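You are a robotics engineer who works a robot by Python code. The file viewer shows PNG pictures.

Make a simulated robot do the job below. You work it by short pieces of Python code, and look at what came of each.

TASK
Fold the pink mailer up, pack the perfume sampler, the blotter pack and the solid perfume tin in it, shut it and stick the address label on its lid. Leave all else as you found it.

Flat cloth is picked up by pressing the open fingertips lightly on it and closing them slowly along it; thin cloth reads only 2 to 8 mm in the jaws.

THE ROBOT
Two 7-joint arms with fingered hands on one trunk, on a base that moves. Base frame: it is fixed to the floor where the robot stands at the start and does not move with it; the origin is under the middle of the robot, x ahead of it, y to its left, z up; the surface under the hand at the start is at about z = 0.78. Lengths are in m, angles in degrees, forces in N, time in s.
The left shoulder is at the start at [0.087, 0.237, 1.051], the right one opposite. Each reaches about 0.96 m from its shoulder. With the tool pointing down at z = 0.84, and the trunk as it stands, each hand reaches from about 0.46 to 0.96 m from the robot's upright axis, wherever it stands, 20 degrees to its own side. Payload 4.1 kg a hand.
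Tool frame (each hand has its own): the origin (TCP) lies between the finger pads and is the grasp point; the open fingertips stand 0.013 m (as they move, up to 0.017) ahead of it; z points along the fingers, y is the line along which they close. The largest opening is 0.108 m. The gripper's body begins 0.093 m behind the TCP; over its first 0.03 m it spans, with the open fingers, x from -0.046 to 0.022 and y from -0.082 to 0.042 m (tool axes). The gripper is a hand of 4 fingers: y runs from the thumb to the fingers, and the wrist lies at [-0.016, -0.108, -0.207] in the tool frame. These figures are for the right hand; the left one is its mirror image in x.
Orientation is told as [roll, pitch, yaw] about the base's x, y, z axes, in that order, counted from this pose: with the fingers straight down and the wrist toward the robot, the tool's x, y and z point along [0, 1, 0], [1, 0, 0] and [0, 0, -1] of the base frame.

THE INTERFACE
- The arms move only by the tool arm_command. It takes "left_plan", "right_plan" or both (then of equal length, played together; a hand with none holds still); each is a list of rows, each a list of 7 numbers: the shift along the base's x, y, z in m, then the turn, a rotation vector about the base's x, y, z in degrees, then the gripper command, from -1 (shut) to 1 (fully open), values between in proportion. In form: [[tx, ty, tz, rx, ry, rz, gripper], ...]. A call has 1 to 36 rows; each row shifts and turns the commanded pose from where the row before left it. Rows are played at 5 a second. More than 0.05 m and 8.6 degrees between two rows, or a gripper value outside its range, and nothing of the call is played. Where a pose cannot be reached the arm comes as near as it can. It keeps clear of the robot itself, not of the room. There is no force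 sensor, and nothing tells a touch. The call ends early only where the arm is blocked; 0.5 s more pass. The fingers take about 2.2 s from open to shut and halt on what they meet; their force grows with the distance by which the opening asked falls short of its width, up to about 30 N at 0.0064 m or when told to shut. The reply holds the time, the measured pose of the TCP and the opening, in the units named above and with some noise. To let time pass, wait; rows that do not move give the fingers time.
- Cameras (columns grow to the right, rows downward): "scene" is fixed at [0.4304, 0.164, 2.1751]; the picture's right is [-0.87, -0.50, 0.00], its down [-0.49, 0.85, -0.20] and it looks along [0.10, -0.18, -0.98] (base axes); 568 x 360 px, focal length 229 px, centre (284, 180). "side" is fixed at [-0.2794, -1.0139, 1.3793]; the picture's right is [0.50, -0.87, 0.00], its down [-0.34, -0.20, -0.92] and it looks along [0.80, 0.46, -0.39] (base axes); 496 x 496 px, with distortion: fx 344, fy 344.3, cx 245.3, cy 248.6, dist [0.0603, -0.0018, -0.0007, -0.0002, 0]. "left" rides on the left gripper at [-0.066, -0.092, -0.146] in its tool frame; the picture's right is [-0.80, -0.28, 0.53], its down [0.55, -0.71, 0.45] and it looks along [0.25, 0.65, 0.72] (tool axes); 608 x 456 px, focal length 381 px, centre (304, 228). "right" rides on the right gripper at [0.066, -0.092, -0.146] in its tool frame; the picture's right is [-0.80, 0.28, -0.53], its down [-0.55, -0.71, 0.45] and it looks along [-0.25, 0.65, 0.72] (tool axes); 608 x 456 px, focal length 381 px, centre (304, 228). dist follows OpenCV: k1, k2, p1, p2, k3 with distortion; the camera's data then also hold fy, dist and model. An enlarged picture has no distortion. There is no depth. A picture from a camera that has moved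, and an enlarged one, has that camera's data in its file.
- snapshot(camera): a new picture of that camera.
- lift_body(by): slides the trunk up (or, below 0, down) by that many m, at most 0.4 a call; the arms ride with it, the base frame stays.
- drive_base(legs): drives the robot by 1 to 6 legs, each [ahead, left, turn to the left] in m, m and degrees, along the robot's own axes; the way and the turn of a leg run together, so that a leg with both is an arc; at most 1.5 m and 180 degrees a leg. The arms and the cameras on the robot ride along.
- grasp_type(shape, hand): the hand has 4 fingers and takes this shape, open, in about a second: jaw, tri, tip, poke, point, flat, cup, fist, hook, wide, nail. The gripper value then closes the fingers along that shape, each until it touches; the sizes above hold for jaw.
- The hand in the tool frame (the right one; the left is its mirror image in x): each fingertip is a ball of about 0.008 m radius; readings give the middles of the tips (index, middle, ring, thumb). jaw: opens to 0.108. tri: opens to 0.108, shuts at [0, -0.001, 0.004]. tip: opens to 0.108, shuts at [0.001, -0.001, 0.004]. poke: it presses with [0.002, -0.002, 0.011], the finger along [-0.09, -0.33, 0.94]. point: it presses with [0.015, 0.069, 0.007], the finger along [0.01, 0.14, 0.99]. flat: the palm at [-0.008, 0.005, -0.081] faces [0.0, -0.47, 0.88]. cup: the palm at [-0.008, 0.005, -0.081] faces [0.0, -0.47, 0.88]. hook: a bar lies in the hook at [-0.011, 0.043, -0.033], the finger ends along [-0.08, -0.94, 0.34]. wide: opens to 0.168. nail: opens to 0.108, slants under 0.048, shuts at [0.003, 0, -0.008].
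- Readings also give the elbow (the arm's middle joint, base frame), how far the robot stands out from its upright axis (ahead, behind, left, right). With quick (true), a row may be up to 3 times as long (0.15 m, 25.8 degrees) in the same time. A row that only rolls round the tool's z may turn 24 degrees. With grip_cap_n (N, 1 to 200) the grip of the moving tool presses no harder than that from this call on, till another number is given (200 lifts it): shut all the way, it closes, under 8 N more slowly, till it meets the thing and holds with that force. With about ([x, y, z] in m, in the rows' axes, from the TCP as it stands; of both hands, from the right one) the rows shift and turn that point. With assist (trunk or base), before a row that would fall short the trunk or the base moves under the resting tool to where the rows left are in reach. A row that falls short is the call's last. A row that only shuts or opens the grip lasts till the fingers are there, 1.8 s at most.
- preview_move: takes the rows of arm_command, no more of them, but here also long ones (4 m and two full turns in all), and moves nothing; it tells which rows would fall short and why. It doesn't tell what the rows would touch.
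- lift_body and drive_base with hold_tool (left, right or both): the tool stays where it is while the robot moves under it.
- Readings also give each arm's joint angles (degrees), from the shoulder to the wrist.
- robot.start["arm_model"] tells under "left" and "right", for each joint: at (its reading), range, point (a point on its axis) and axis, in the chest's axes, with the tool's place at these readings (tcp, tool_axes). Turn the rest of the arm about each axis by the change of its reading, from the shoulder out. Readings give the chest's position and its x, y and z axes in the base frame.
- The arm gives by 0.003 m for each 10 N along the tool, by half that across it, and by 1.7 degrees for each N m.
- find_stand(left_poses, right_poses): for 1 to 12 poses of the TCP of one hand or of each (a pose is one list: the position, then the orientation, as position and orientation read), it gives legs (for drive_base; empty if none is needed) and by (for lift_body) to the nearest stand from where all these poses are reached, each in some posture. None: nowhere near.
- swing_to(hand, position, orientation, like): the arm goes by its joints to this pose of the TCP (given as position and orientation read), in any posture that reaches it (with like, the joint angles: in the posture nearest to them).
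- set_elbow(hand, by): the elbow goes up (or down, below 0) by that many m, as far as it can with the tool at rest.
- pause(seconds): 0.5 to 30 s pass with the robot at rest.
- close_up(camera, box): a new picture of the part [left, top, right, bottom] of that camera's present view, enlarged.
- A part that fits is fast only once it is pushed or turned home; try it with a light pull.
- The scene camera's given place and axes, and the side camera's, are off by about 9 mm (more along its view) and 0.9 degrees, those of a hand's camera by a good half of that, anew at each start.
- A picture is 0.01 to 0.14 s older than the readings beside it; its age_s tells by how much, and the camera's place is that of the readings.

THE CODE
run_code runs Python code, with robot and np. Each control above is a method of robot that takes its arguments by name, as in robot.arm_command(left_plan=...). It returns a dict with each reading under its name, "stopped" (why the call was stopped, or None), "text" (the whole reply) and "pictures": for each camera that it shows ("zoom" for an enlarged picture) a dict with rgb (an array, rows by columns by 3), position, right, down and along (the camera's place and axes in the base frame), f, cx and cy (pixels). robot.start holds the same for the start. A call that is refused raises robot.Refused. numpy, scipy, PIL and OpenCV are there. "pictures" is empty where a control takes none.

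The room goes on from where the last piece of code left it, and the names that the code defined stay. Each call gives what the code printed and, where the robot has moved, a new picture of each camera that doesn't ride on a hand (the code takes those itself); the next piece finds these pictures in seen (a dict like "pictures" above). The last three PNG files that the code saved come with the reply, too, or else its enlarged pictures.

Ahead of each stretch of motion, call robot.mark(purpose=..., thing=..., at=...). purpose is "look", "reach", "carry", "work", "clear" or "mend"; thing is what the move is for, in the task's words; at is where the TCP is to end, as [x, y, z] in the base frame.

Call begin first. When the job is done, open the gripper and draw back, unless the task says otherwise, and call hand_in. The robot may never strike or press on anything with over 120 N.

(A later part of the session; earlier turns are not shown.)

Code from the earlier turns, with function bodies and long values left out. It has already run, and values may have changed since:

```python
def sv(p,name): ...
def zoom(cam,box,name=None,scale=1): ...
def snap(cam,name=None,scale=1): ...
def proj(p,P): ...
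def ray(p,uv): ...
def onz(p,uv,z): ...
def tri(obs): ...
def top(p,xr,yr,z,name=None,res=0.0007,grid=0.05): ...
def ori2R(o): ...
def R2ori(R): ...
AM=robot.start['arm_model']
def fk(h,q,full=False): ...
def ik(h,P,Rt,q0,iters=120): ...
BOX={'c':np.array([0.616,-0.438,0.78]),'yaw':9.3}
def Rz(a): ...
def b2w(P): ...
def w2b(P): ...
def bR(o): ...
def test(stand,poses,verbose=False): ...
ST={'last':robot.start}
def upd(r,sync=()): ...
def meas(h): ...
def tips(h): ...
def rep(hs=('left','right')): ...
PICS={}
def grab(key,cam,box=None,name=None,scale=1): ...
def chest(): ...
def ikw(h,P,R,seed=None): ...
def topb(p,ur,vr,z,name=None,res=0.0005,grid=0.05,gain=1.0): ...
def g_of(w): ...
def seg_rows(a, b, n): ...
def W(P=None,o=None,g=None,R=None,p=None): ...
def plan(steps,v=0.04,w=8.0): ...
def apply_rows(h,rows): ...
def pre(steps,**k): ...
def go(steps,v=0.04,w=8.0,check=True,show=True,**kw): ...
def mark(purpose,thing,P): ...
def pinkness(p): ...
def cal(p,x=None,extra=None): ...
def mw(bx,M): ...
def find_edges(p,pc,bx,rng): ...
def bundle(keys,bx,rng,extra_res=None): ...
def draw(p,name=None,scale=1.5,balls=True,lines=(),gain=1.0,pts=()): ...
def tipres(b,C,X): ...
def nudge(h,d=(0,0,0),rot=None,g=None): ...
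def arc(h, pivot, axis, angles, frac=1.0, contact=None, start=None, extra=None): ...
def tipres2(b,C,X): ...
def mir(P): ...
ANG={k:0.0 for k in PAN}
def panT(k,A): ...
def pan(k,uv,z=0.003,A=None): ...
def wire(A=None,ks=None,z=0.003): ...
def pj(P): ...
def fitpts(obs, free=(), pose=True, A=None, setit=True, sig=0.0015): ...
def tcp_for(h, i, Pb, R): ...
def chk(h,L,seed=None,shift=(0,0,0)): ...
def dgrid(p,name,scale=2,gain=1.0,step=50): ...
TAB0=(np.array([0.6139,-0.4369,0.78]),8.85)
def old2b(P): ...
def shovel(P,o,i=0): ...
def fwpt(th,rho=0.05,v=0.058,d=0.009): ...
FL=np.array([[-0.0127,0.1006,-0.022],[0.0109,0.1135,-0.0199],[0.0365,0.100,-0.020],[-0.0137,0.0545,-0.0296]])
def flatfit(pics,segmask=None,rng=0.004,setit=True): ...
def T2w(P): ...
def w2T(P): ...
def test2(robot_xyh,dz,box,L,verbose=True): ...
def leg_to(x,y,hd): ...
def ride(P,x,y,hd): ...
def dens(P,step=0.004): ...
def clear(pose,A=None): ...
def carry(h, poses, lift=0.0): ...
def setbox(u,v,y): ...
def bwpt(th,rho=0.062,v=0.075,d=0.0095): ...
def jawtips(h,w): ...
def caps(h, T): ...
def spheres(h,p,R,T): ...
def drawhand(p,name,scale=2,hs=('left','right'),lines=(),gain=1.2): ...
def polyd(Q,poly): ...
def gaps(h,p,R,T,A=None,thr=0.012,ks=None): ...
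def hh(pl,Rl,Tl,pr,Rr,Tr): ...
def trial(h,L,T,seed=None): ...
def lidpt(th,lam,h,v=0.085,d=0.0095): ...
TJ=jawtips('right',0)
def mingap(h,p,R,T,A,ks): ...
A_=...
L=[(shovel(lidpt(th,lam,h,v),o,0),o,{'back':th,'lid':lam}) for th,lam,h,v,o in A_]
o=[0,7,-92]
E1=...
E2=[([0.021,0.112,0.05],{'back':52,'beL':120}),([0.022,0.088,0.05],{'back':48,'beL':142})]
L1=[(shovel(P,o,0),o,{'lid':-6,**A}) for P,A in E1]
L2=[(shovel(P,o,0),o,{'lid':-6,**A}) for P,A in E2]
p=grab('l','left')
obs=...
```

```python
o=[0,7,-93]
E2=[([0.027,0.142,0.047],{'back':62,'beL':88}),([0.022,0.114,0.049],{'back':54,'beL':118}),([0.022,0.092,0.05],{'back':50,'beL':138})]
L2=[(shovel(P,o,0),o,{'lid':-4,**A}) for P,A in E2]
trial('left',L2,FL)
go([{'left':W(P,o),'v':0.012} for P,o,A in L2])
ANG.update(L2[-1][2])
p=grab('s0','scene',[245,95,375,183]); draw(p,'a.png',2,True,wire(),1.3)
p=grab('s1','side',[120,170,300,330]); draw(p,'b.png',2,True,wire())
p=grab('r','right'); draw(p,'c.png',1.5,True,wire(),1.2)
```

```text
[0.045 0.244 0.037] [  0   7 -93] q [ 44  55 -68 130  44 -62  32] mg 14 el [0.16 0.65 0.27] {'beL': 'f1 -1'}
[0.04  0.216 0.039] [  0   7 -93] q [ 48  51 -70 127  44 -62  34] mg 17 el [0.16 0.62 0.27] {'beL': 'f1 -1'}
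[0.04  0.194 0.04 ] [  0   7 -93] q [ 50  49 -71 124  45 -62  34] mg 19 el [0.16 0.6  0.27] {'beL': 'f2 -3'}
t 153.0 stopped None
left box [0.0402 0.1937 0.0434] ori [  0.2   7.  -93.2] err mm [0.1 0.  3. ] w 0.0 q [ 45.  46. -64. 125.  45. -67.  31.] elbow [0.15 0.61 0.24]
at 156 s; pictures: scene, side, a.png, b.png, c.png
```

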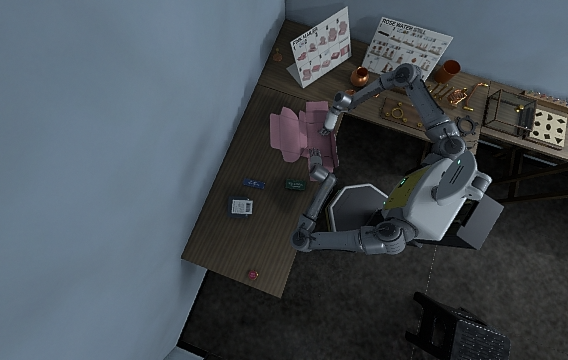

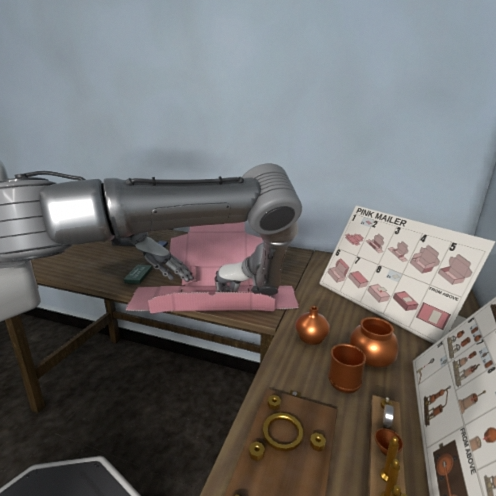

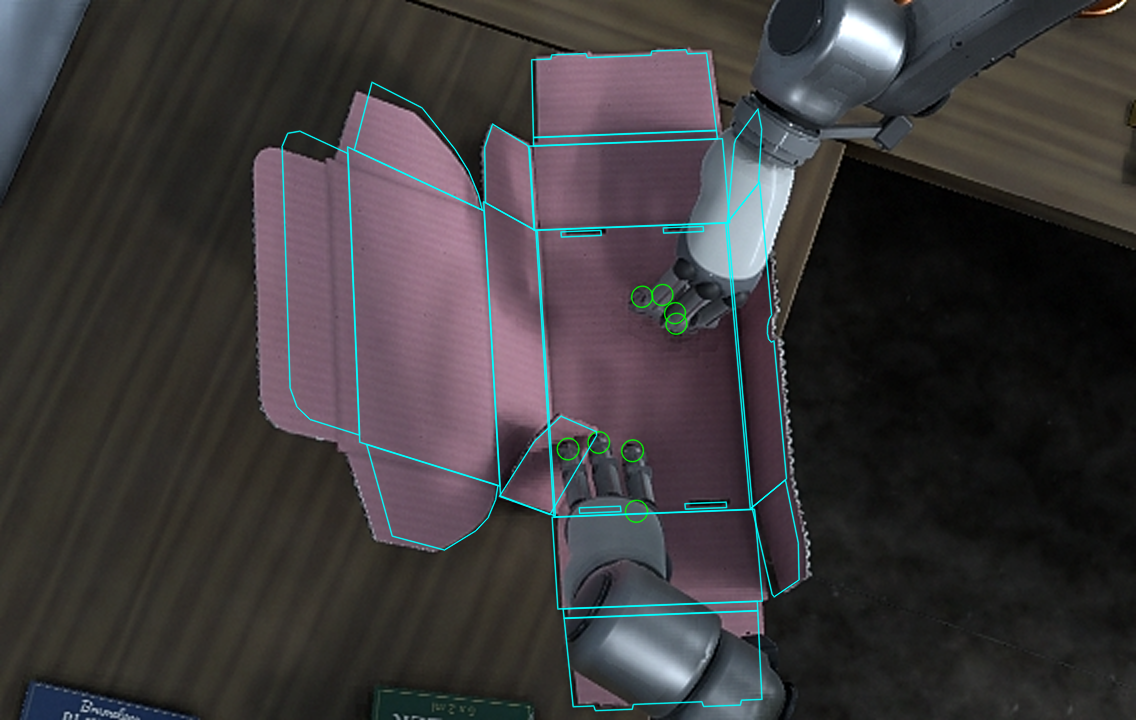

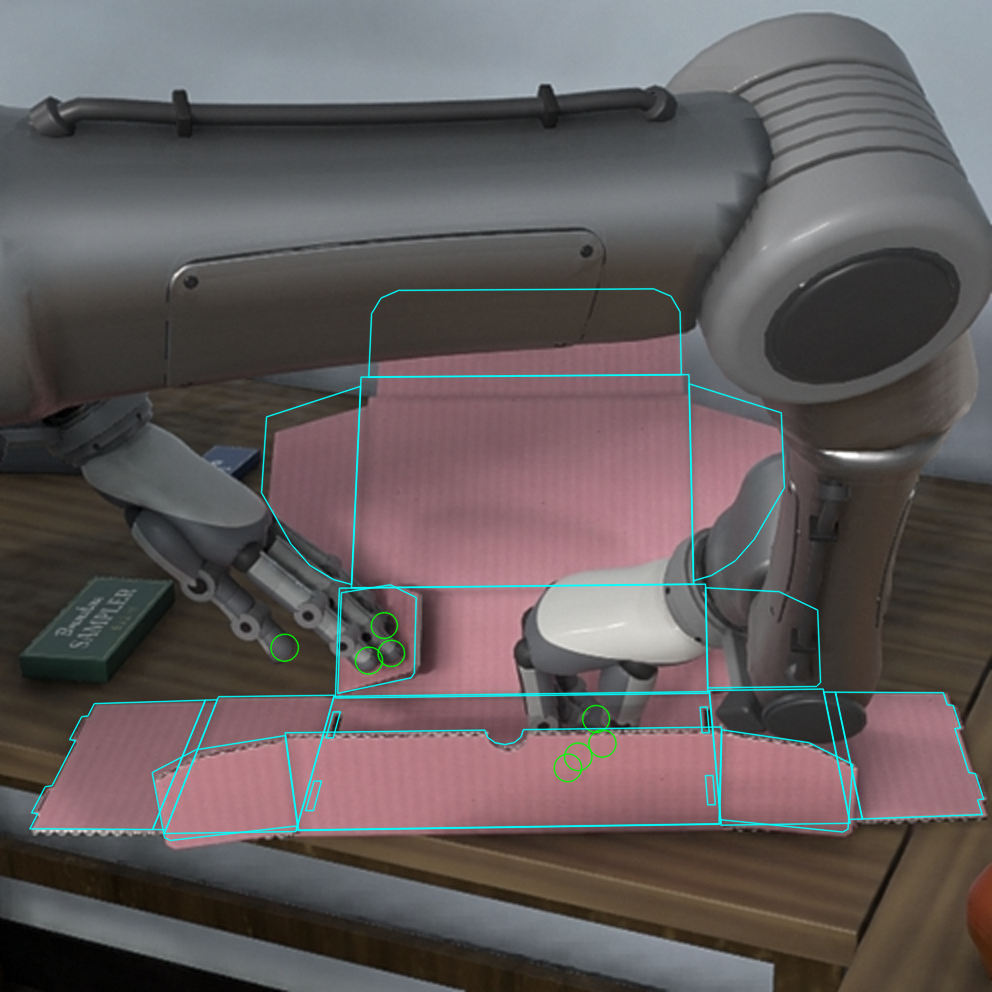

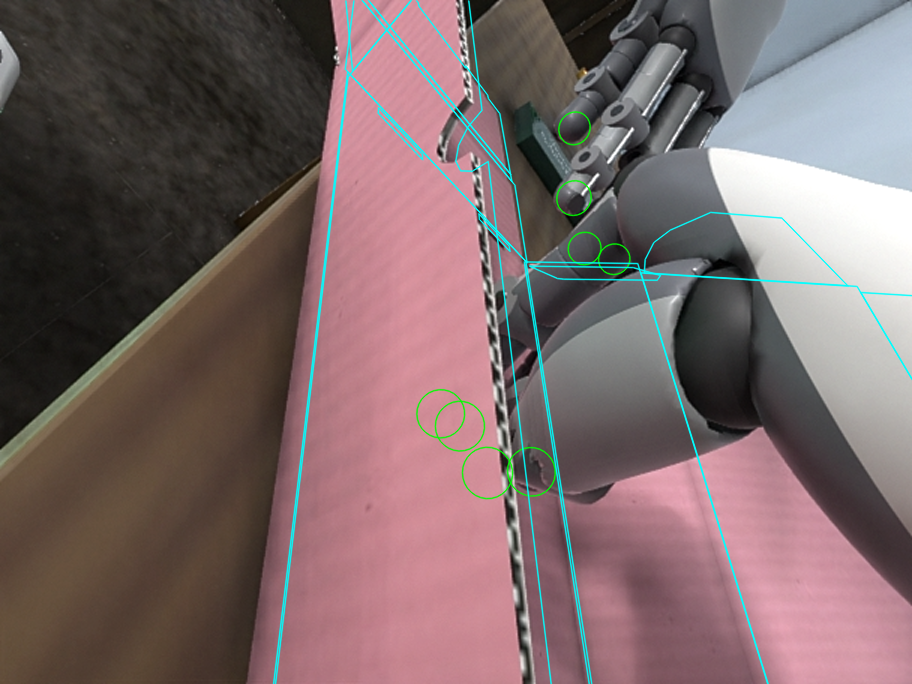

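```python
obs=[('s1','inL',(-0.0716,0.2703),0.003,(33,831),2),('s1','inR',(-0.0716,-0.2703),0.003,(984,818),2),('s1','dustL',(0.2705,0.1732),0.003,(275,433),2),('s1','front',(-0.1488,0.0105),0.0,(489,738),2),('s1','feL',(-0.131,0.1918),0.0,(156,780),2),('s1','beL',(0.131,0.1918),0.0015,(421,596),2),('s1','beR',(0.131,-0.1918),0.003,(819,614),2),
('s0','inR',(0.0716,-0.2703),0.003,(535,59),2),('s0','inR',(-0.0716,-0.2703),0.003,(711,52),2),('s0','inL',(0.0716,0.2703),0.003,(577,707),2),('s0','dustR',(0.2705,-0.1732),0.003,(357,92),2),('s0','dustL',(0.2705,0.1732),0.003,(375,541),2),('s0','feL',(-0.131,0.1918),0.0015,(808,575),2),('s0','floor',(-0.041,0.1155),0.003,(711,503),2),('s0','floor',(0.041,-0.1155),0.003,(584,232),2)]
fitpts(obs,free=('back','lid','beL','front','feL'))
rep(); c,Rc=chest(); print('shoulder L',w2b(c+Rc@np.array(AM['left']['point'][1])),'robot',w2b([-0.0731,-0.2491,0.78]),'boxT',w2T(BOX['c']),BOX['yaw']-TAB0[1])
print(AM['left']['range'])
print('front ear')
for pit in(25,45):
    o=[0,pit,-95]; trial('left',[(shovel(P,o,2),o,{}) for P in([-0.11,0.172,0.035],[-0.03,0.135,0.035],[0.003,0.085,0.033])],FL)
print('shovel')
for o in([0,-20,-90],[0,-20,-110]): trial('left',[(shovel(P,o,2),o,{}) for P in([-0.02,0.25,-0.012],[0.01,0.19,0.05],[0.024,0.135,0.06])],FL)
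print('roll')
trial('left',[([0.01,0.14,0.085],[0,-65,-90],{}),([0.01,0.10,0.065],[0,-37,-90],{}),([0.01,0.115,0.03],[0,5,-90],{})],jawtips('left',0.07))
```

```text
shift mm (u,v) [-3.2 -1.7] yaw 0.03 {'back': np.float64(45.1), 'lid': np.float64(-6.4), 'beL': np.float64(140.3), 'front': np.float64(80.2), 'feL': np.float64(-10.0)} res mm [-1.   0.6  1.2 -0.2 -0.9 -0.7 -0.9 -0.9 -1.3  0.8 -0.   0.1  0.6 -0.   0.3 -1.  -0.6 -0.8  0.4 -1.9 -0.9 -0.   0.1  0.  -0.4  1.3 -0.9  0.3  0.8 -0.3]
t 153.0 stopped None
left box [0.0435 0.1954 0.0434] ori [  0.2   7.  -93.2] err mm [0.1 0.  3. ] w 0.0 q [ 45.  46. -64. 125.  45. -67.  31.] elbow [0.16 0.61 0.24]
right box [-0.0214 -0.0427  0.0182] ori [-19.8 -10.6  73.1] err mm [ 1.1 -2.2  9.2] w 0.0 q [  83.   51. -129.   85.   19.   38.   20.] elbow [-0.36 -0.13  0.43]
shoulder L [-0.1849  0.5996  0.4199] robot [-0.4041  0.4745  0.    ] boxT [-0.0903  0.0169  0.    ] 23.467507767805408
[[-66.0, 170.0], [-23.0, 147.0], [-147.0, 147.0], [2.0, 144.0], [-164.0, 164.0], [-115.0, 115.0], [-172.0, 172.0]]
front ear
[-0.138  0.274  0.059] [  0  25 -95] q [ 73  36 -97 142  49 -77  71] mg 1 el [0.17 0.46 0.35] {'feL': 'f2 4'}
[-0.058  0.237  0.059] [  0  25 -95] q [ 71  42 -90 133  57 -72  55] mg 11 el [0.18 0.5  0.35] {'front': 'f0 10', 'feL': 'f0 -3'}
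[-0.025  0.187  0.057] [  0  25 -95] q [ 73  39 -87 122  63 -70  47] mg 21 el [0.18 0.48 0.36] {}
[-0.139  0.26   0.092] [  0  45 -95] q [ 90  27 -96 130  85 -74  64] mg 14 el [0.13 0.37 0.44] {'feL': 'f2 6'}
[-0.059  0.223  0.092] [  0  45 -95] q [ 88  32 -95 119  88 -75  49] mg 24 el [0.15 0.4  0.44] {'front': 'f0 7', 'feL': 'f0 -3'}
[-0.026  0.173  0.09 ] [  0  45 -95] q [ 88  29 -93 107  91 -76  39] mg 36 el [0.14 0.38 0.43] {'TABLE': 'f1 15'}
shovel
[-0.057  0.337 -0.065] [  0 -20 -90] q [  0  55 -65 125 -20 -24  49] mg 18 el [0.   0.83 0.17] {'inL': 'f0 -9'}
[-0.027  0.277 -0.003] [  0 -20 -90] q [ 20  58 -75 130 -15 -33  60] mg 14 el [0.09 0.77 0.21] {}
[-0.013  0.222  0.007] [  0 -20 -90] q [ 29  53 -76 126  -8 -36  59] mg 17 el [0.12 0.71 0.21] {}
[-0.024  0.344 -0.065] [   0  -20 -110] q [ 16  65 -74 125  20  -9  14] mg 19 el [0.09 0.81 0.24] {'inL': 'f2 -9'}
[ 0.006  0.284 -0.003] [   0  -20 -110] q [ 33  66 -80 126  20 -11  27] mg 17 el [0.14 0.75 0.28] {}
[0.02  0.229 0.007] [   0  -20 -110] q [ 41  61 -83 122  25 -13  28] mg 22 el [0.16 0.7  0.28] {}
roll
[0.01  0.14  0.085] [  0 -65 -90] q [  3  26 -42 109  -3  10  25] mg 35 el [-0.07  0.7   0.06] {}
[0.01  0.1   0.065] [  0 -37 -90] q [ 23  35 -56 115   1 -27  39] mg 28 el [0.05 0.64 0.12] {}
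[0.01  0.115 0.03 ] [  0   5 -90] q [ 54  37 -73 115  40 -63  41] mg 29 el [0.15 0.52 0.25] {'floor': 'f1 11', 'beL': 'f2 0', 'TABLE': 'f1 14'}
at 156 s; pictures: none, as the robot has not moved
```

```python
ANG.update(back=55,beL=76,lid=-6)
F_=[([0.06,0.135,0.06],[0,14,-93],{'beL':80}),([0.02,0.165,0.085],[0,26,-94],{}),([-0.05,0.175,0.098],[0,38,-96],{}),([-0.108,0.175,0.088],[0,45,-98],{}),([-0.113,0.172,0.045],[0,45,-98],{})]
G_=[([-0.09,0.173,0.038],[0,45,-98],{'front':88,'feL':6}),([-0.058,0.17,0.036],[0,45,-97],{'front':92,'feL':32}),([-0.03,0.152,0.036],[0,45,-95],{'front':88,'feL':64}),([-0.006,0.13,0.037],[0,44,-93],{'front':82,'feL':88}),([0.002,0.108,0.038],[0,43,-92],{'front':76,'feL':118}),([0.001,0.09,0.038],[0,42,-92],{'front':72,'feL':137})]
L=[(shovel(P,o,2),o,A) for P,o,A in F_]; L2=[(shovel(P,o,2),o,A) for P,o,A in G_]
trial('left',L+L2,FL)
```

```text
[0.029 0.239 0.065] [  0  14 -93] q [ 56  53 -75 131  51 -68  39] mg 12 el [0.18 0.61 0.31] {'beL': 'f1 -8'}
[-0.01   0.266  0.111] [  0  26 -94] q [ 75  52 -85 137  67 -72  49] mg 7 el [0.2  0.55 0.4 ] {}
[-0.077  0.269  0.144] [  0  38 -96] q [ 91  41 -92 136  84 -73  57] mg 7 el [0.17 0.45 0.48] {}
[-0.132  0.264  0.145] [  0  45 -98] q [ 97  30 -93 133  93 -73  61] mg 11 el [0.13 0.38 0.5 ] {}
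[-0.137  0.261  0.102] [  0  45 -98] q [ 92  27 -96 131  86 -73  62] mg 13 el [0.13 0.37 0.46] {'feL': 'f2 8'}
[-0.114  0.262  0.095] [  0  45 -98] q [ 90  30 -97 130  85 -74  59] mg 14 el [0.14 0.39 0.45] {'feL': 'f2 8'}
[-0.084  0.259  0.093] [  0  45 -97] q [ 89  33 -96 128  85 -74  54] mg 16 el [0.15 0.41 0.44] {'feL': 'f2 3'}
[-0.059  0.24   0.093] [  0  45 -95] q [ 88  34 -95 123  87 -75  50] mg 21 el [0.16 0.41 0.44] {'feL': 'f2 -4'}
[-0.038  0.218  0.092] [  0  44 -93] q [ 87  34 -94 118  88 -75  47] mg 26 el [0.16 0.42 0.44] {'feL': 'f1 -8'}
[-0.031  0.196  0.092] [  0  43 -92] q [ 87  33 -93 114  88 -75  46] mg 30 el [0.15 0.41 0.43] {'feL': 'f0 -1'}
[-0.032  0.179  0.09 ] [  0  42 -92] q [ 87  31 -92 111  88 -75  45] mg 32 el [0.15 0.4  0.43] {'feL': 'f0 -1'}
at 156 s; pictures: none, as the robot has not moved
```

```python
F_[0]=([0.058,0.148,0.062],[0,16,-94],{}); F_[1]=([0.018,0.166,0.085],[0,30,-96],{}); F_[2]=([-0.05,0.172,0.097],[0,41,-98],{})
G_[2]=([-0.033,0.157,0.036],[0,45,-95],{}); G_[3]=([-0.008,0.135,0.037],[0,44,-93],{})
L=[(shovel(P,o,2),o,A) for P,o,A in F_]; L2=[(shovel(P,o,2),o,A) for P,o,A in G_]
mark('reach','front left ear of the pink mailer',L[-1][0])
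go([{'left':W(P,o),'v':0.03} for P,o,A in L])
p=grab('s0','scene',[245,95,375,183]); draw(p,'a.png',2,True,wire(),1.3)
p=grab('s1','side',[120,170,300,330]); draw(p,'b.png',2,True,wire())
p=grab('l','left'); draw(p,'c.png',1.5,True,wire(),1.2)
```

```text
t 160.3 stopped None
left box [-0.1384  0.2624  0.1032] ori [  0.3  44.9 -97.7] err mm [-1.1  1.3  1.6] w 0.0 q [ 73.  26. -80. 131.  80. -95.  61.] elbow [0.13 0.4  0.34]
at 163 s; pictures: scene, side, a.png, b.png, c.png
```

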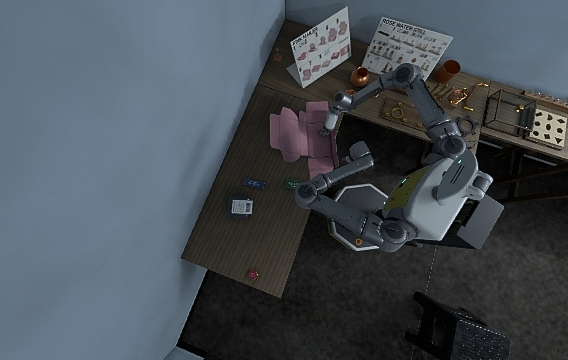

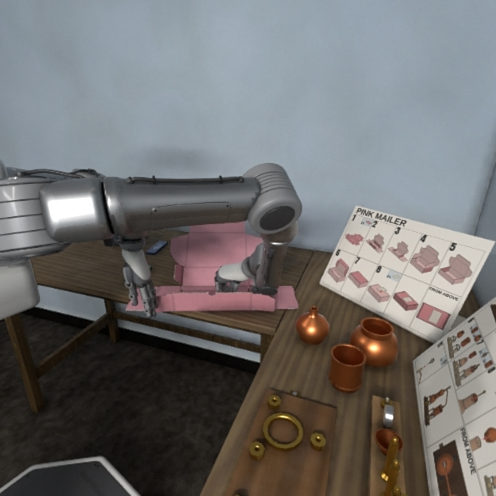

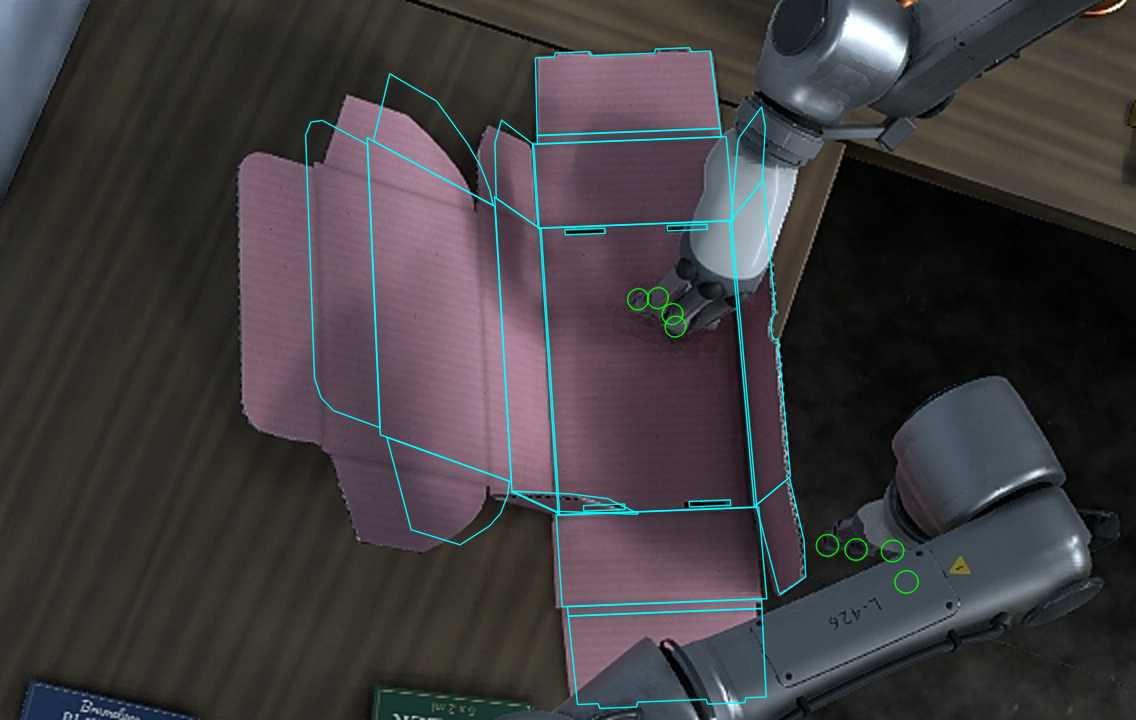

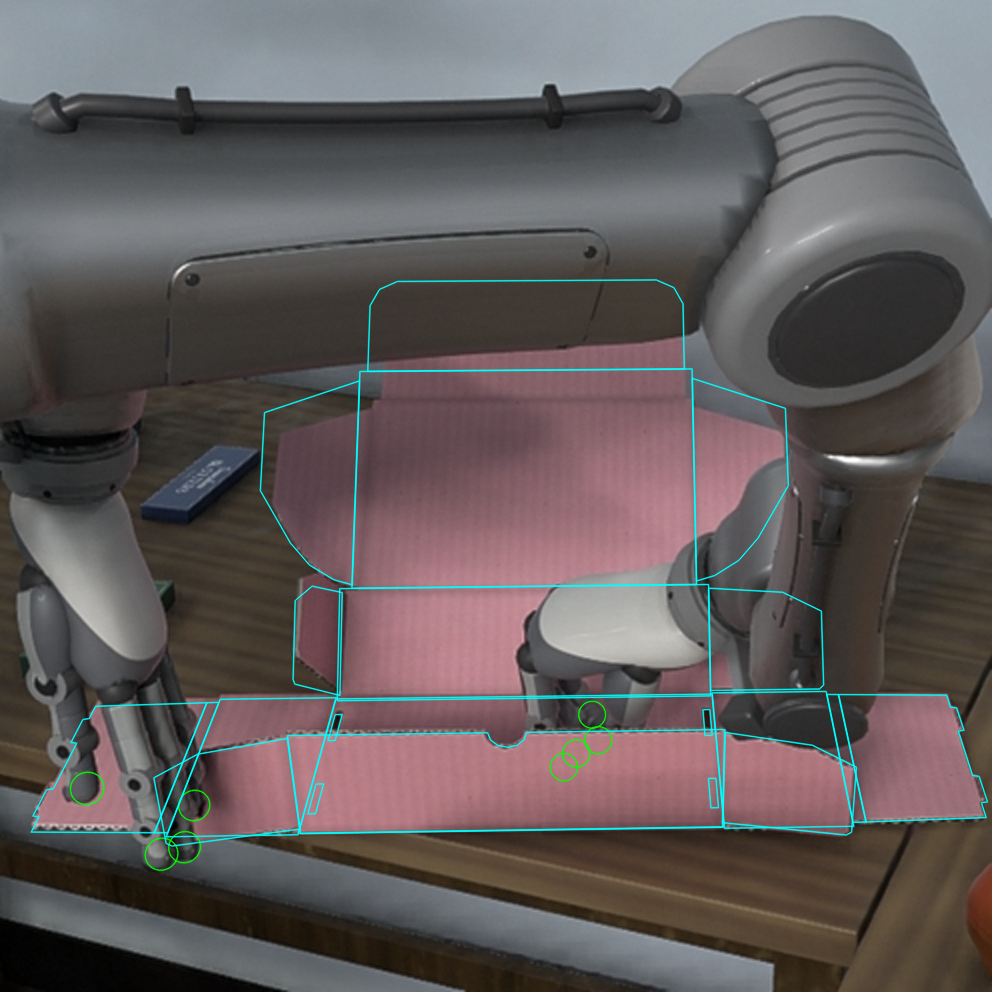

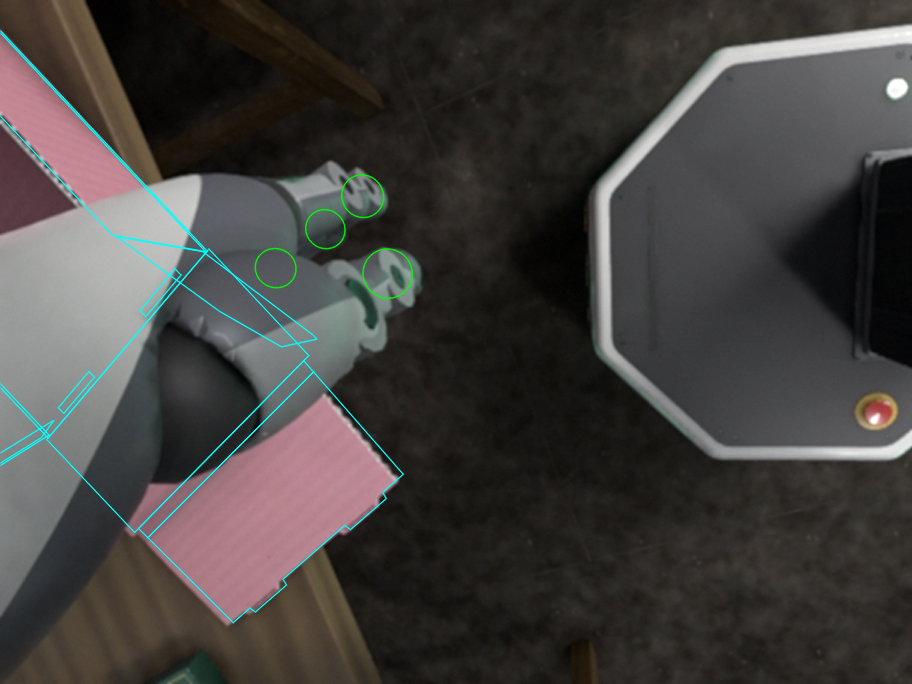

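```python
ANG.update(back=41,beL=77,lid=-7)
mark('work','front left ear of the pink mailer',L2[-1][0])
go([{'left':W(P,o),'v':0.016} for P,o,A in L2[:3]]+[{'left':W(P,o),'v':0.012} for P,o,A in L2[3:]])
ANG.update(L2[-1][2])
p=grab('s0','scene',[245,95,375,183]); draw(p,'a.png',2,True,wire(),1.3)
p=grab('s1','side',[120,170,300,330]); draw(p,'b.png',2,True,wire())
p=grab('r','right'); draw(p,'c.png',1.5,True,wire(),1.2)
```

```text
t 167.9 stopped None
left box [-0.0314  0.1808  0.0901] ori [  0.3  41.7 -91.9] err mm [1.  1.9 0. ] w 0.1037 q [ 74.  30. -78. 112.  79. -90.  44.] elbow [0.15 0.42 0.35]
at 170 s; pictures: scene, side, a.png, b.png, c.png
```

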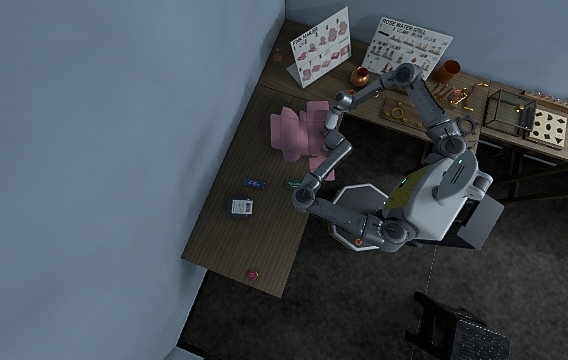

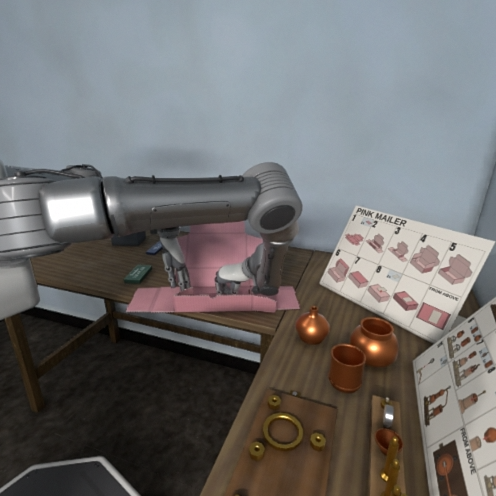

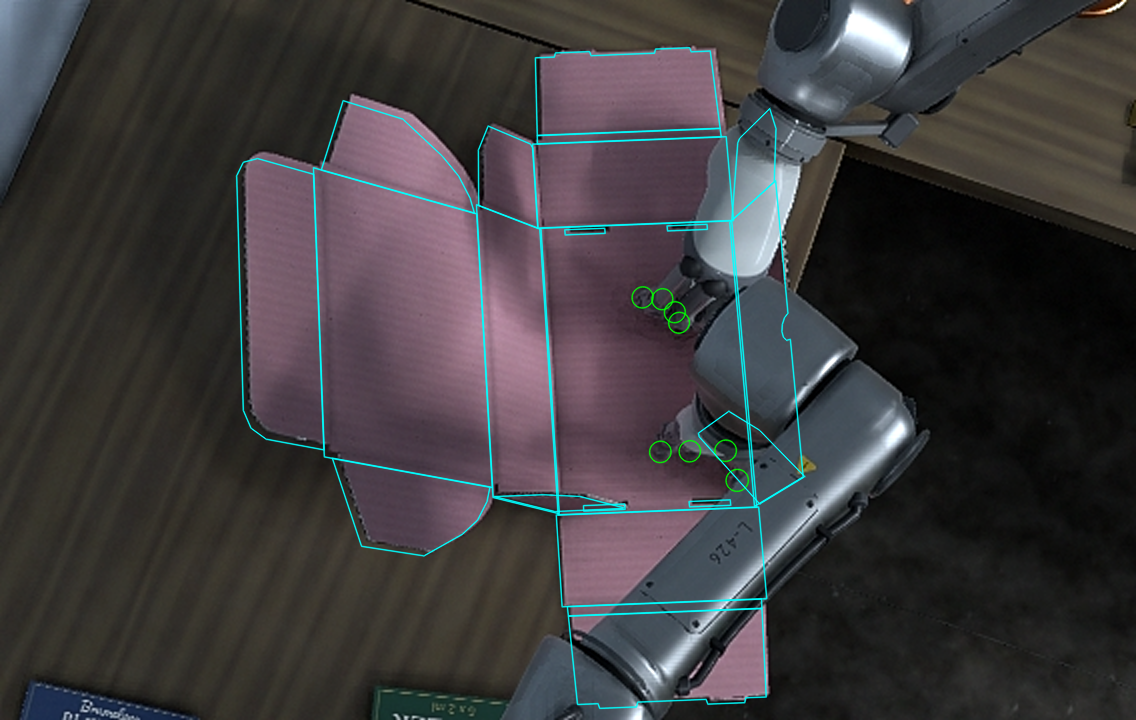

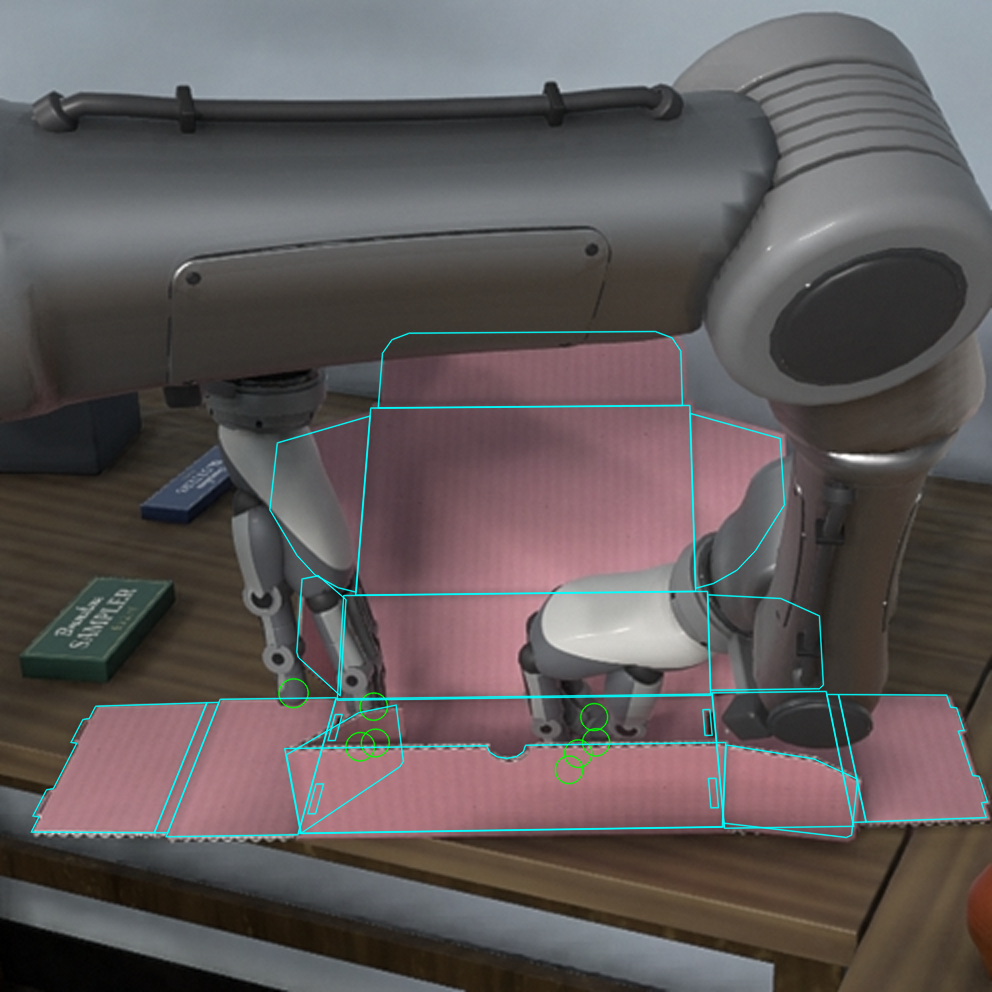

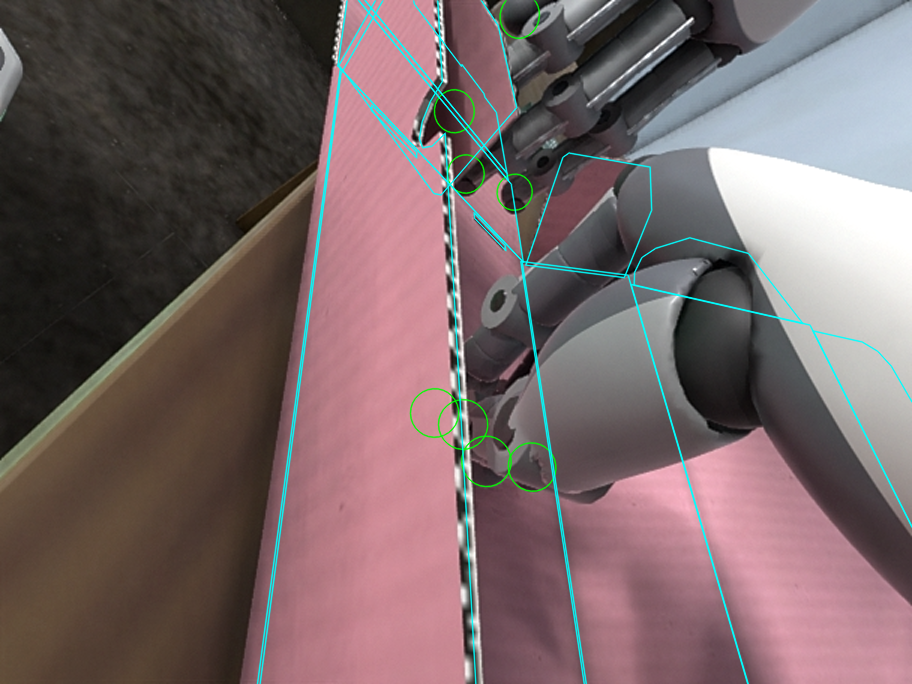

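```python
p=grab('z1','side',[205,255,260,310]); drawhand(p,'a.png',2,hs=('right',))
p=grab('z2','scene',[315,115,345,140]); drawhand(p,'b.png',2,hs=('right',),gain=1.8)
print(ST['last']['right_fingertips']); rep()
```

```text
[[0.0108, 0.0069, 0.0065], [-0.0098, -0.0021, 0.001], [-0.0266, 0.0052, 0.0003], [0.0025, 0.0046, 0.0001]]
t 167.9 stopped None
left box [-0.0314  0.1808  0.0901] ori [  0.3  41.7 -91.9] err mm [1.  1.9 0. ] w 0.1037 q [ 74.  30. -78. 112.  79. -90.  44.] elbow [0.15 0.42 0.35]
right box [-0.0215 -0.0415  0.0196] ori [-19.7 -10.6  72.9] err mm [ 1.  -0.9 10.6] w 0.0 q [  83.   51. -129.   85.   19.   38.   20.] elbow [-0.36 -0.13  0.43]
at 174 s; pictures: a.png, b.png
```

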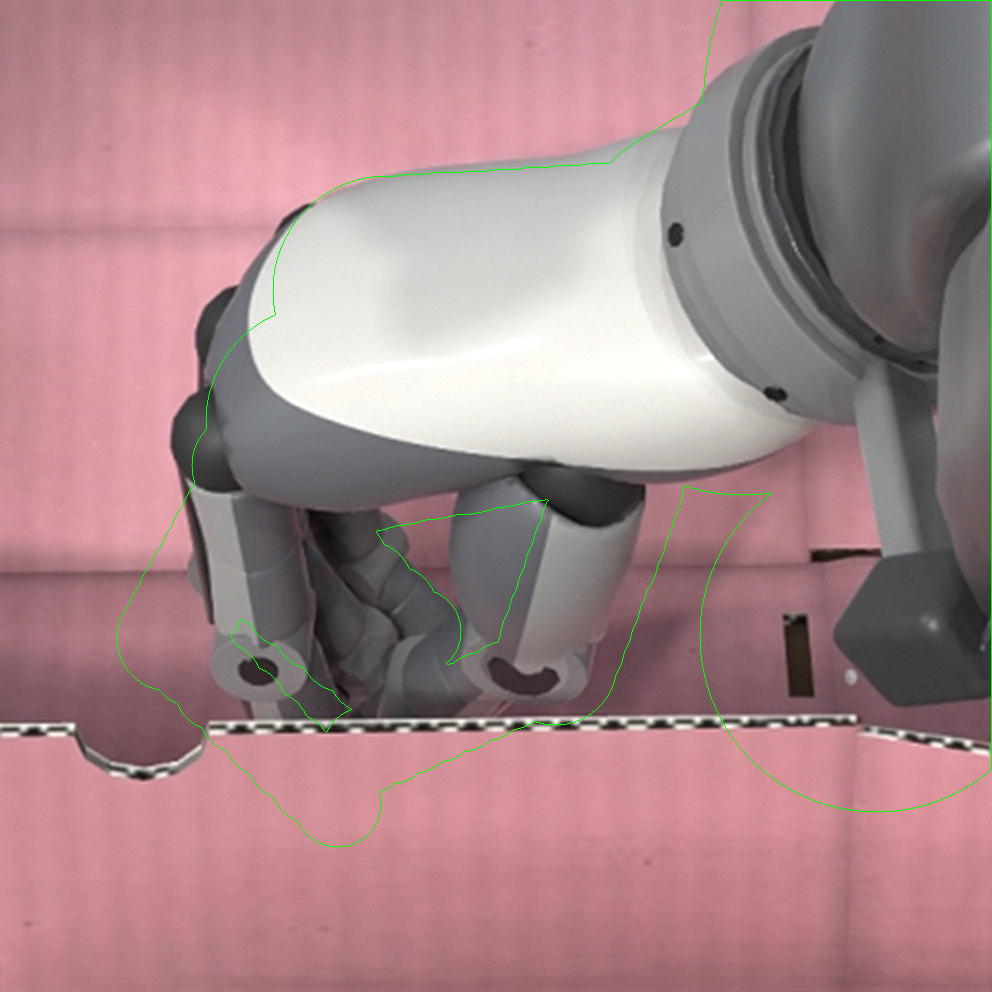

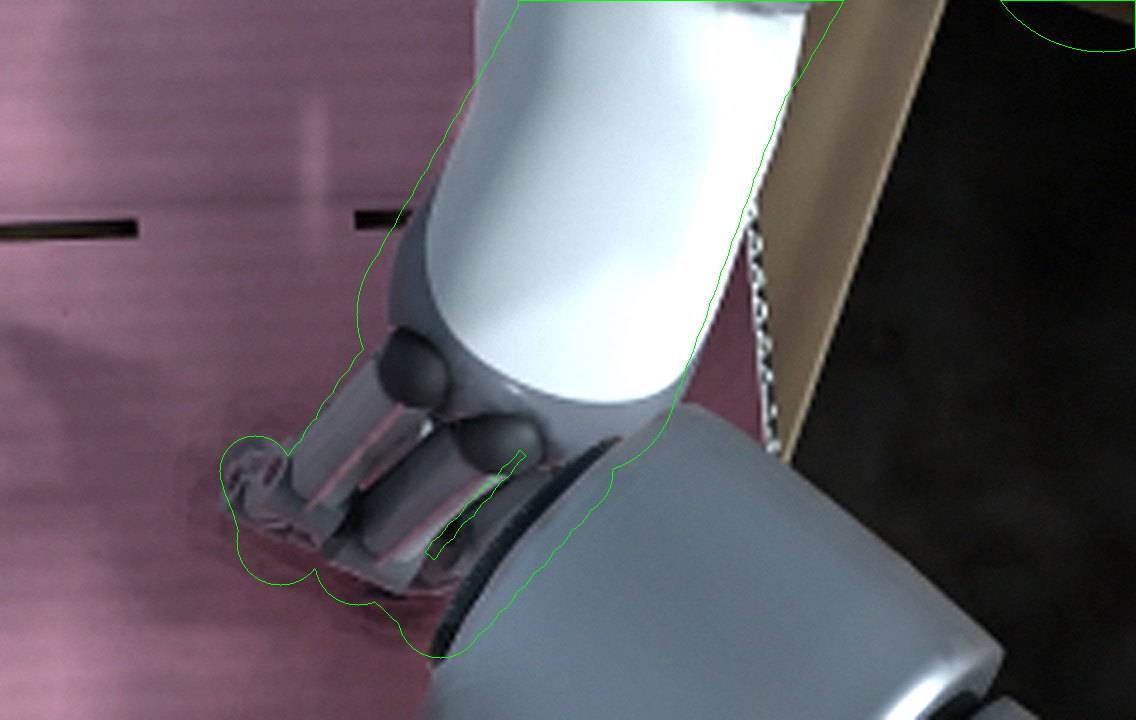

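```python
def caps(h,T):
    m=np.array([-1,1,1]) if h=='left' else np.array([1,1,1]); T=np.array(T)*m; C=[]
    for i,(x,ln) in enumerate([(0.014,0.093),(-0.009,0.103),(-0.031,0.093)]):
        k=np.array([x,0.029,-0.079]); t=T[i]; d=t-k; L=np.linalg.norm(d); e=d/L
        n=np.array([0,e[2],-e[1]]); n/=np.linalg.norm(n); hh=np.sqrt(max((ln/2)**2-(L/2)**2,0))*0.72
        j=k+d*0.56+n*hh; C+=[(k,j,0.0098,'f%d'%i),(j,t,0.008,'f%d'%i)]
    k=np.array([0.0,-0.03,-0.088]); t=T[3]; d=t-k; L=np.linalg.norm(d); e=d/L; n=-np.array([0,e[2],-e[1]]); n/=np.linalg.norm(n)
    j=k+d*0.55+n*np.sqrt(max(0.052**2-(L/2)**2,0))*0.6; C+=[(k,j,0.0125,'th'),(j,t,0.008,'th')]
    for x in(0.004,-0.028): C.append((np.array([x,0.014,-0.089]),np.array([x*0.6-0.005,-0.04,-0.122]),0.02,'palm'))
    C.append((np.array([-0.014,-0.05,-0.128]),np.array([-0.016,-0.075,-0.16]),0.031,'neck'))
    C.append((np.array([-0.016,-0.095,-0.19]),np.array([-0.016,-0.108,-0.207]),0.046,'wrist'))
    C.append((np.array([0.07,-0.096,-0.153]),np.array([0.064,-0.105,-0.16]),0.019,'cam'))
    return [(a*m,b*m,r,n) for a,b,r,n in C]
drawhand(PICS['z1'],'a.png',2,hs=('right',))
obs=[('s1','inL',(-0.0716,0.2703),0.003,(36,835),2),('s1','inR',(-0.0716,-0.2703),0.003,(989,820),2),('s1','dustL',(0.2705,0.1732),0.003,(277,438),2),('s1','front',(-0.1488,0.0105),0.0,(491,748),2),('s1','beR',(0.131,-0.1918),0.003,(821,616),2),
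('s0','inR',(0.0716,-0.2703),0.003,(540,56),2),('s0','inR',(-0.0716,-0.2703),0.003,(716,50),2),('s0','dustR',(0.2705,-0.1732),0.003,(352,95),2),('s0','dustL',(0.2705,0.1732),0.003,(366,542),2),('s0','inL',(-0.0716,0.2703),0.003,(769,695),2),('s0','floor',(0.041,-0.1155),0.003,(587,229),2)]
fitpts(obs,free=('back','lid','front'))
print('edge',[np.round(w2b(T2w([-0.181,v])),3) for v in(-0.2,0.1,0.25,0.4)])
ANG.update(front=77,feL=75)
for o in([-8,-20,90],[-8,-25,90],[-5,-25,85],[-10,-22,80]):
    P=[-0.005,0.083,0.017]; trial('right',[(P,o,{'sideL':90,'spineL':35,'feL':90,'beL':90})],TJ)
```

```text
shift mm (u,v) [-2.3 -1.5] yaw -0.16 {'back': np.float64(41.8), 'lid': np.float64(-5.8), 'front': np.float64(74.5)} res mm [-1.8 -0.8  0.2  0.3  1.2  1.2 -1.3 -0.1  1.2  0.9 -0.8 -0.2 -1.7 -0.4 -0.7 -0.2  1.8 -0.4 -0.6  0.2  0.9  0.5]
edge [array([-0.167, -0.162,  0.   ]), array([-0.048,  0.114,  0.   ]), array([0.011, 0.251, 0.   ]), array([0.071, 0.389, 0.   ])]
[-0.005  0.083  0.017] [ -8 -20  90] q [ 61  37 -86  63 -35  69  60] mg 45 el [-0.33 -0.09  0.29] {'floor': 'th -0', 'feL': 'f0 5', 'beL': 'f2 10', 'sideL': 'f1 -0', 'spineL': 'f1 7', 'inL': 'f2 2', 'TABLE': 'th 3'}
[-0.005  0.083  0.017] [ -8 -25  90] q [ 60  36 -85  60 -31  73  56] mg 42 el [-0.33 -0.08  0.28] {'floor': 'th -1', 'feL': 'f0 9', 'sideL': 'f1 3', 'spineL': 'f1 10', 'inL': 'f2 9', 'TABLE': 'th 2'}
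[-0.005  0.083  0.017] [ -5 -25  85] q [ 59  37 -85  61 -30  70  61] mg 44 el [-0.34 -0.09  0.28] {'floor': 'th -1', 'feL': 'f0 8', 'sideL': 'f1 4', 'spineL': 'f1 10', 'inL': 'f0 8', 'TABLE': 'th 2'}
[-0.005  0.083  0.017] [-10 -22  80] q [ 58  42 -85  72 -31  57  62] mg 58 el [-0.37 -0.1   0.28] {'floor': 'th -0', 'feL': 'f0 4', 'sideL': 'f1 2', 'spineL': 'f1 8', 'inL': 'f0 2', 'TABLE': 'th 3'}
at 174 s; pictures: a.png
```

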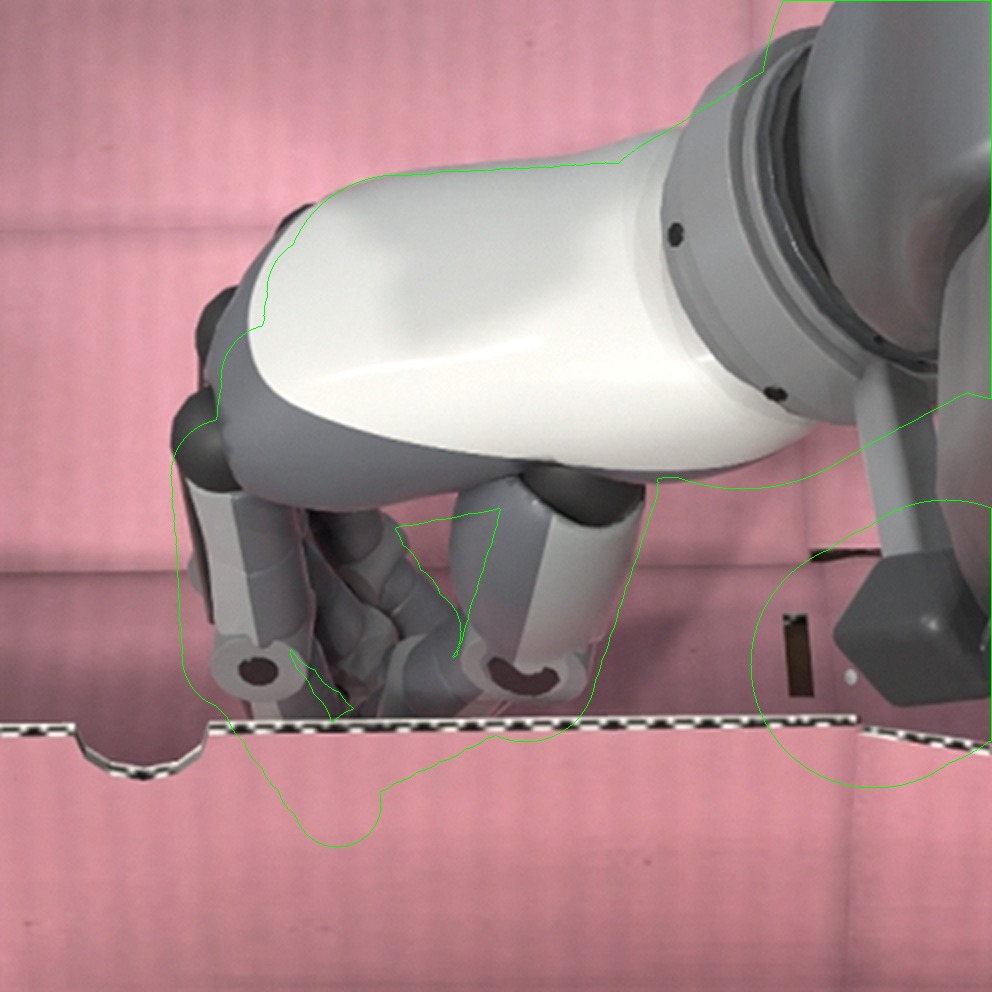

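```python
oR=[-8,-24,86]
Lw=[([-0.002,0.125,0.042],[0,38,-92]),([-0.006,0.165,0.05],[0,28,-93]),([-0.012,0.225,0.055],[0,12,-95]),([-0.018,0.285,0.04],[0,-4,-97]),([-0.02,0.306,0.012],[0,-14,-98]),([-0.02,0.303,-0.014],[0,-20,-98])]
Lw=[(shovel(P,o,2),o) for P,o in Lw]
trial('left',[(P,o,{}) for P,o in Lw],FL)
Rw=[([-0.021,-0.04,0.032],[-19,-11,74]),([-0.012,0.025,0.038],[-13,-18,80]),([-0.003,0.088,0.03],oR),([-0.003,0.09,0.008],oR)]
trial('right',[(P,o,{}) for P,o in Rw[:3]],TJ)
steps=[{'left':W(*Lw[0]),'n':2},{'left':W(*Lw[1]),'n':2},{'left':W(*Lw[2]),'right':W(*Rw[0]),'n':3},{'left':W(*Lw[3]),'right':W(*Rw[1]),'n':3},{'left':W(*Lw[4]),'right':W(*Rw[2]),'n':3},{'left':W(*Lw[5]),'right':W(*Rw[3]),'n':3}]
if pre(steps):
    mark('reach','left side flap of the pink mailer',Lw[-1][0]); go(steps)
    print(ST['last']['right_fingertips'])
    p=grab('s0','scene',[245,95,375,183]); draw(p,'a.png',2,True,wire(),1.3)
    p=grab('s1','side',[120,170,300,330]); draw(p,'b.png',2,True,wire())
    p=grab('l','left'); draw(p,'c.png',1.5,True,wire(),1.2)
```

```text
[-0.035  0.217  0.088] [  0  38 -92] q [ 83  37 -92 122  80 -74  50] mg 22 el [0.17 0.44 0.42] {'feL': 'f0 -8'}
[-0.037  0.264  0.079] [  0  28 -93] q [ 74  47 -90 136  62 -73  54] mg 8 el [0.19 0.52 0.38] {'feL': 'f1 12'}
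[-0.039  0.33   0.056] [  0  12 -95] q [ 53  61 -88 143  33 -66  51] mg 1 !! el [0.18 0.67 0.32] {}
[-0.042  0.387  0.013] [  0  -4 -97] q [ 36  75 -96 143  -6 -38  57] mg 1 !! el [0.14 0.79 0.33] {}
[-0.043  0.402 -0.032] [  0 -14 -98] q [ 16  74 -83 130 -33 -18  71] mg 14 el [0.09 0.84 0.29] {}
[-0.044  0.394 -0.067] [  0 -20 -98] q [  1  66 -65 119 -44  -5  75] mg 24 el [0.03 0.86 0.23] {}
[-0.021 -0.04   0.032] [-19 -11  74] q [ 59  53 -84  73 -34  50  57] mg 62 el [-0.42 -0.13  0.32] {}
[-0.012  0.025  0.038] [-13 -18  80] q [ 56  46 -76  70 -40  62  64] mg 52 el [-0.39 -0.11  0.29] {}
[-0.003  0.088  0.03 ] [ -8 -24  86] q [ 56  38 -77  65 -38  70  64] mg 45 el [-0.35 -0.09  0.27] {'TABLE': 'th 15'}
16 rows; every row is in reach
t 181.5 stopped None
left box [-0.0436  0.3947 -0.0656] ori [ -0.1 -20.3 -97.8] err mm [0.5 0.3 1.4] w 0.0 q [  38.   70. -106.  116.  -84.  -25.  131.] elbow [0.14 0.76 0.31]
right box [-0.0016  0.0905  0.012 ] ori [ -7.7 -24.3  85.9] err mm [1.4 0.5 4. ] w 0.0 q [  80.   37. -126.   74.   12.   58.   33.] elbow [-0.28 -0.09  0.38]
[[0.0105, 0.0086, 0.0061], [-0.0101, -0.002, 0.0012], [-0.0266, 0.0052, 0.0003], [0.0041, 0.005, -0.0007]]
at 182 s; pictures: scene, side, a.png, b.png, c.png
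```

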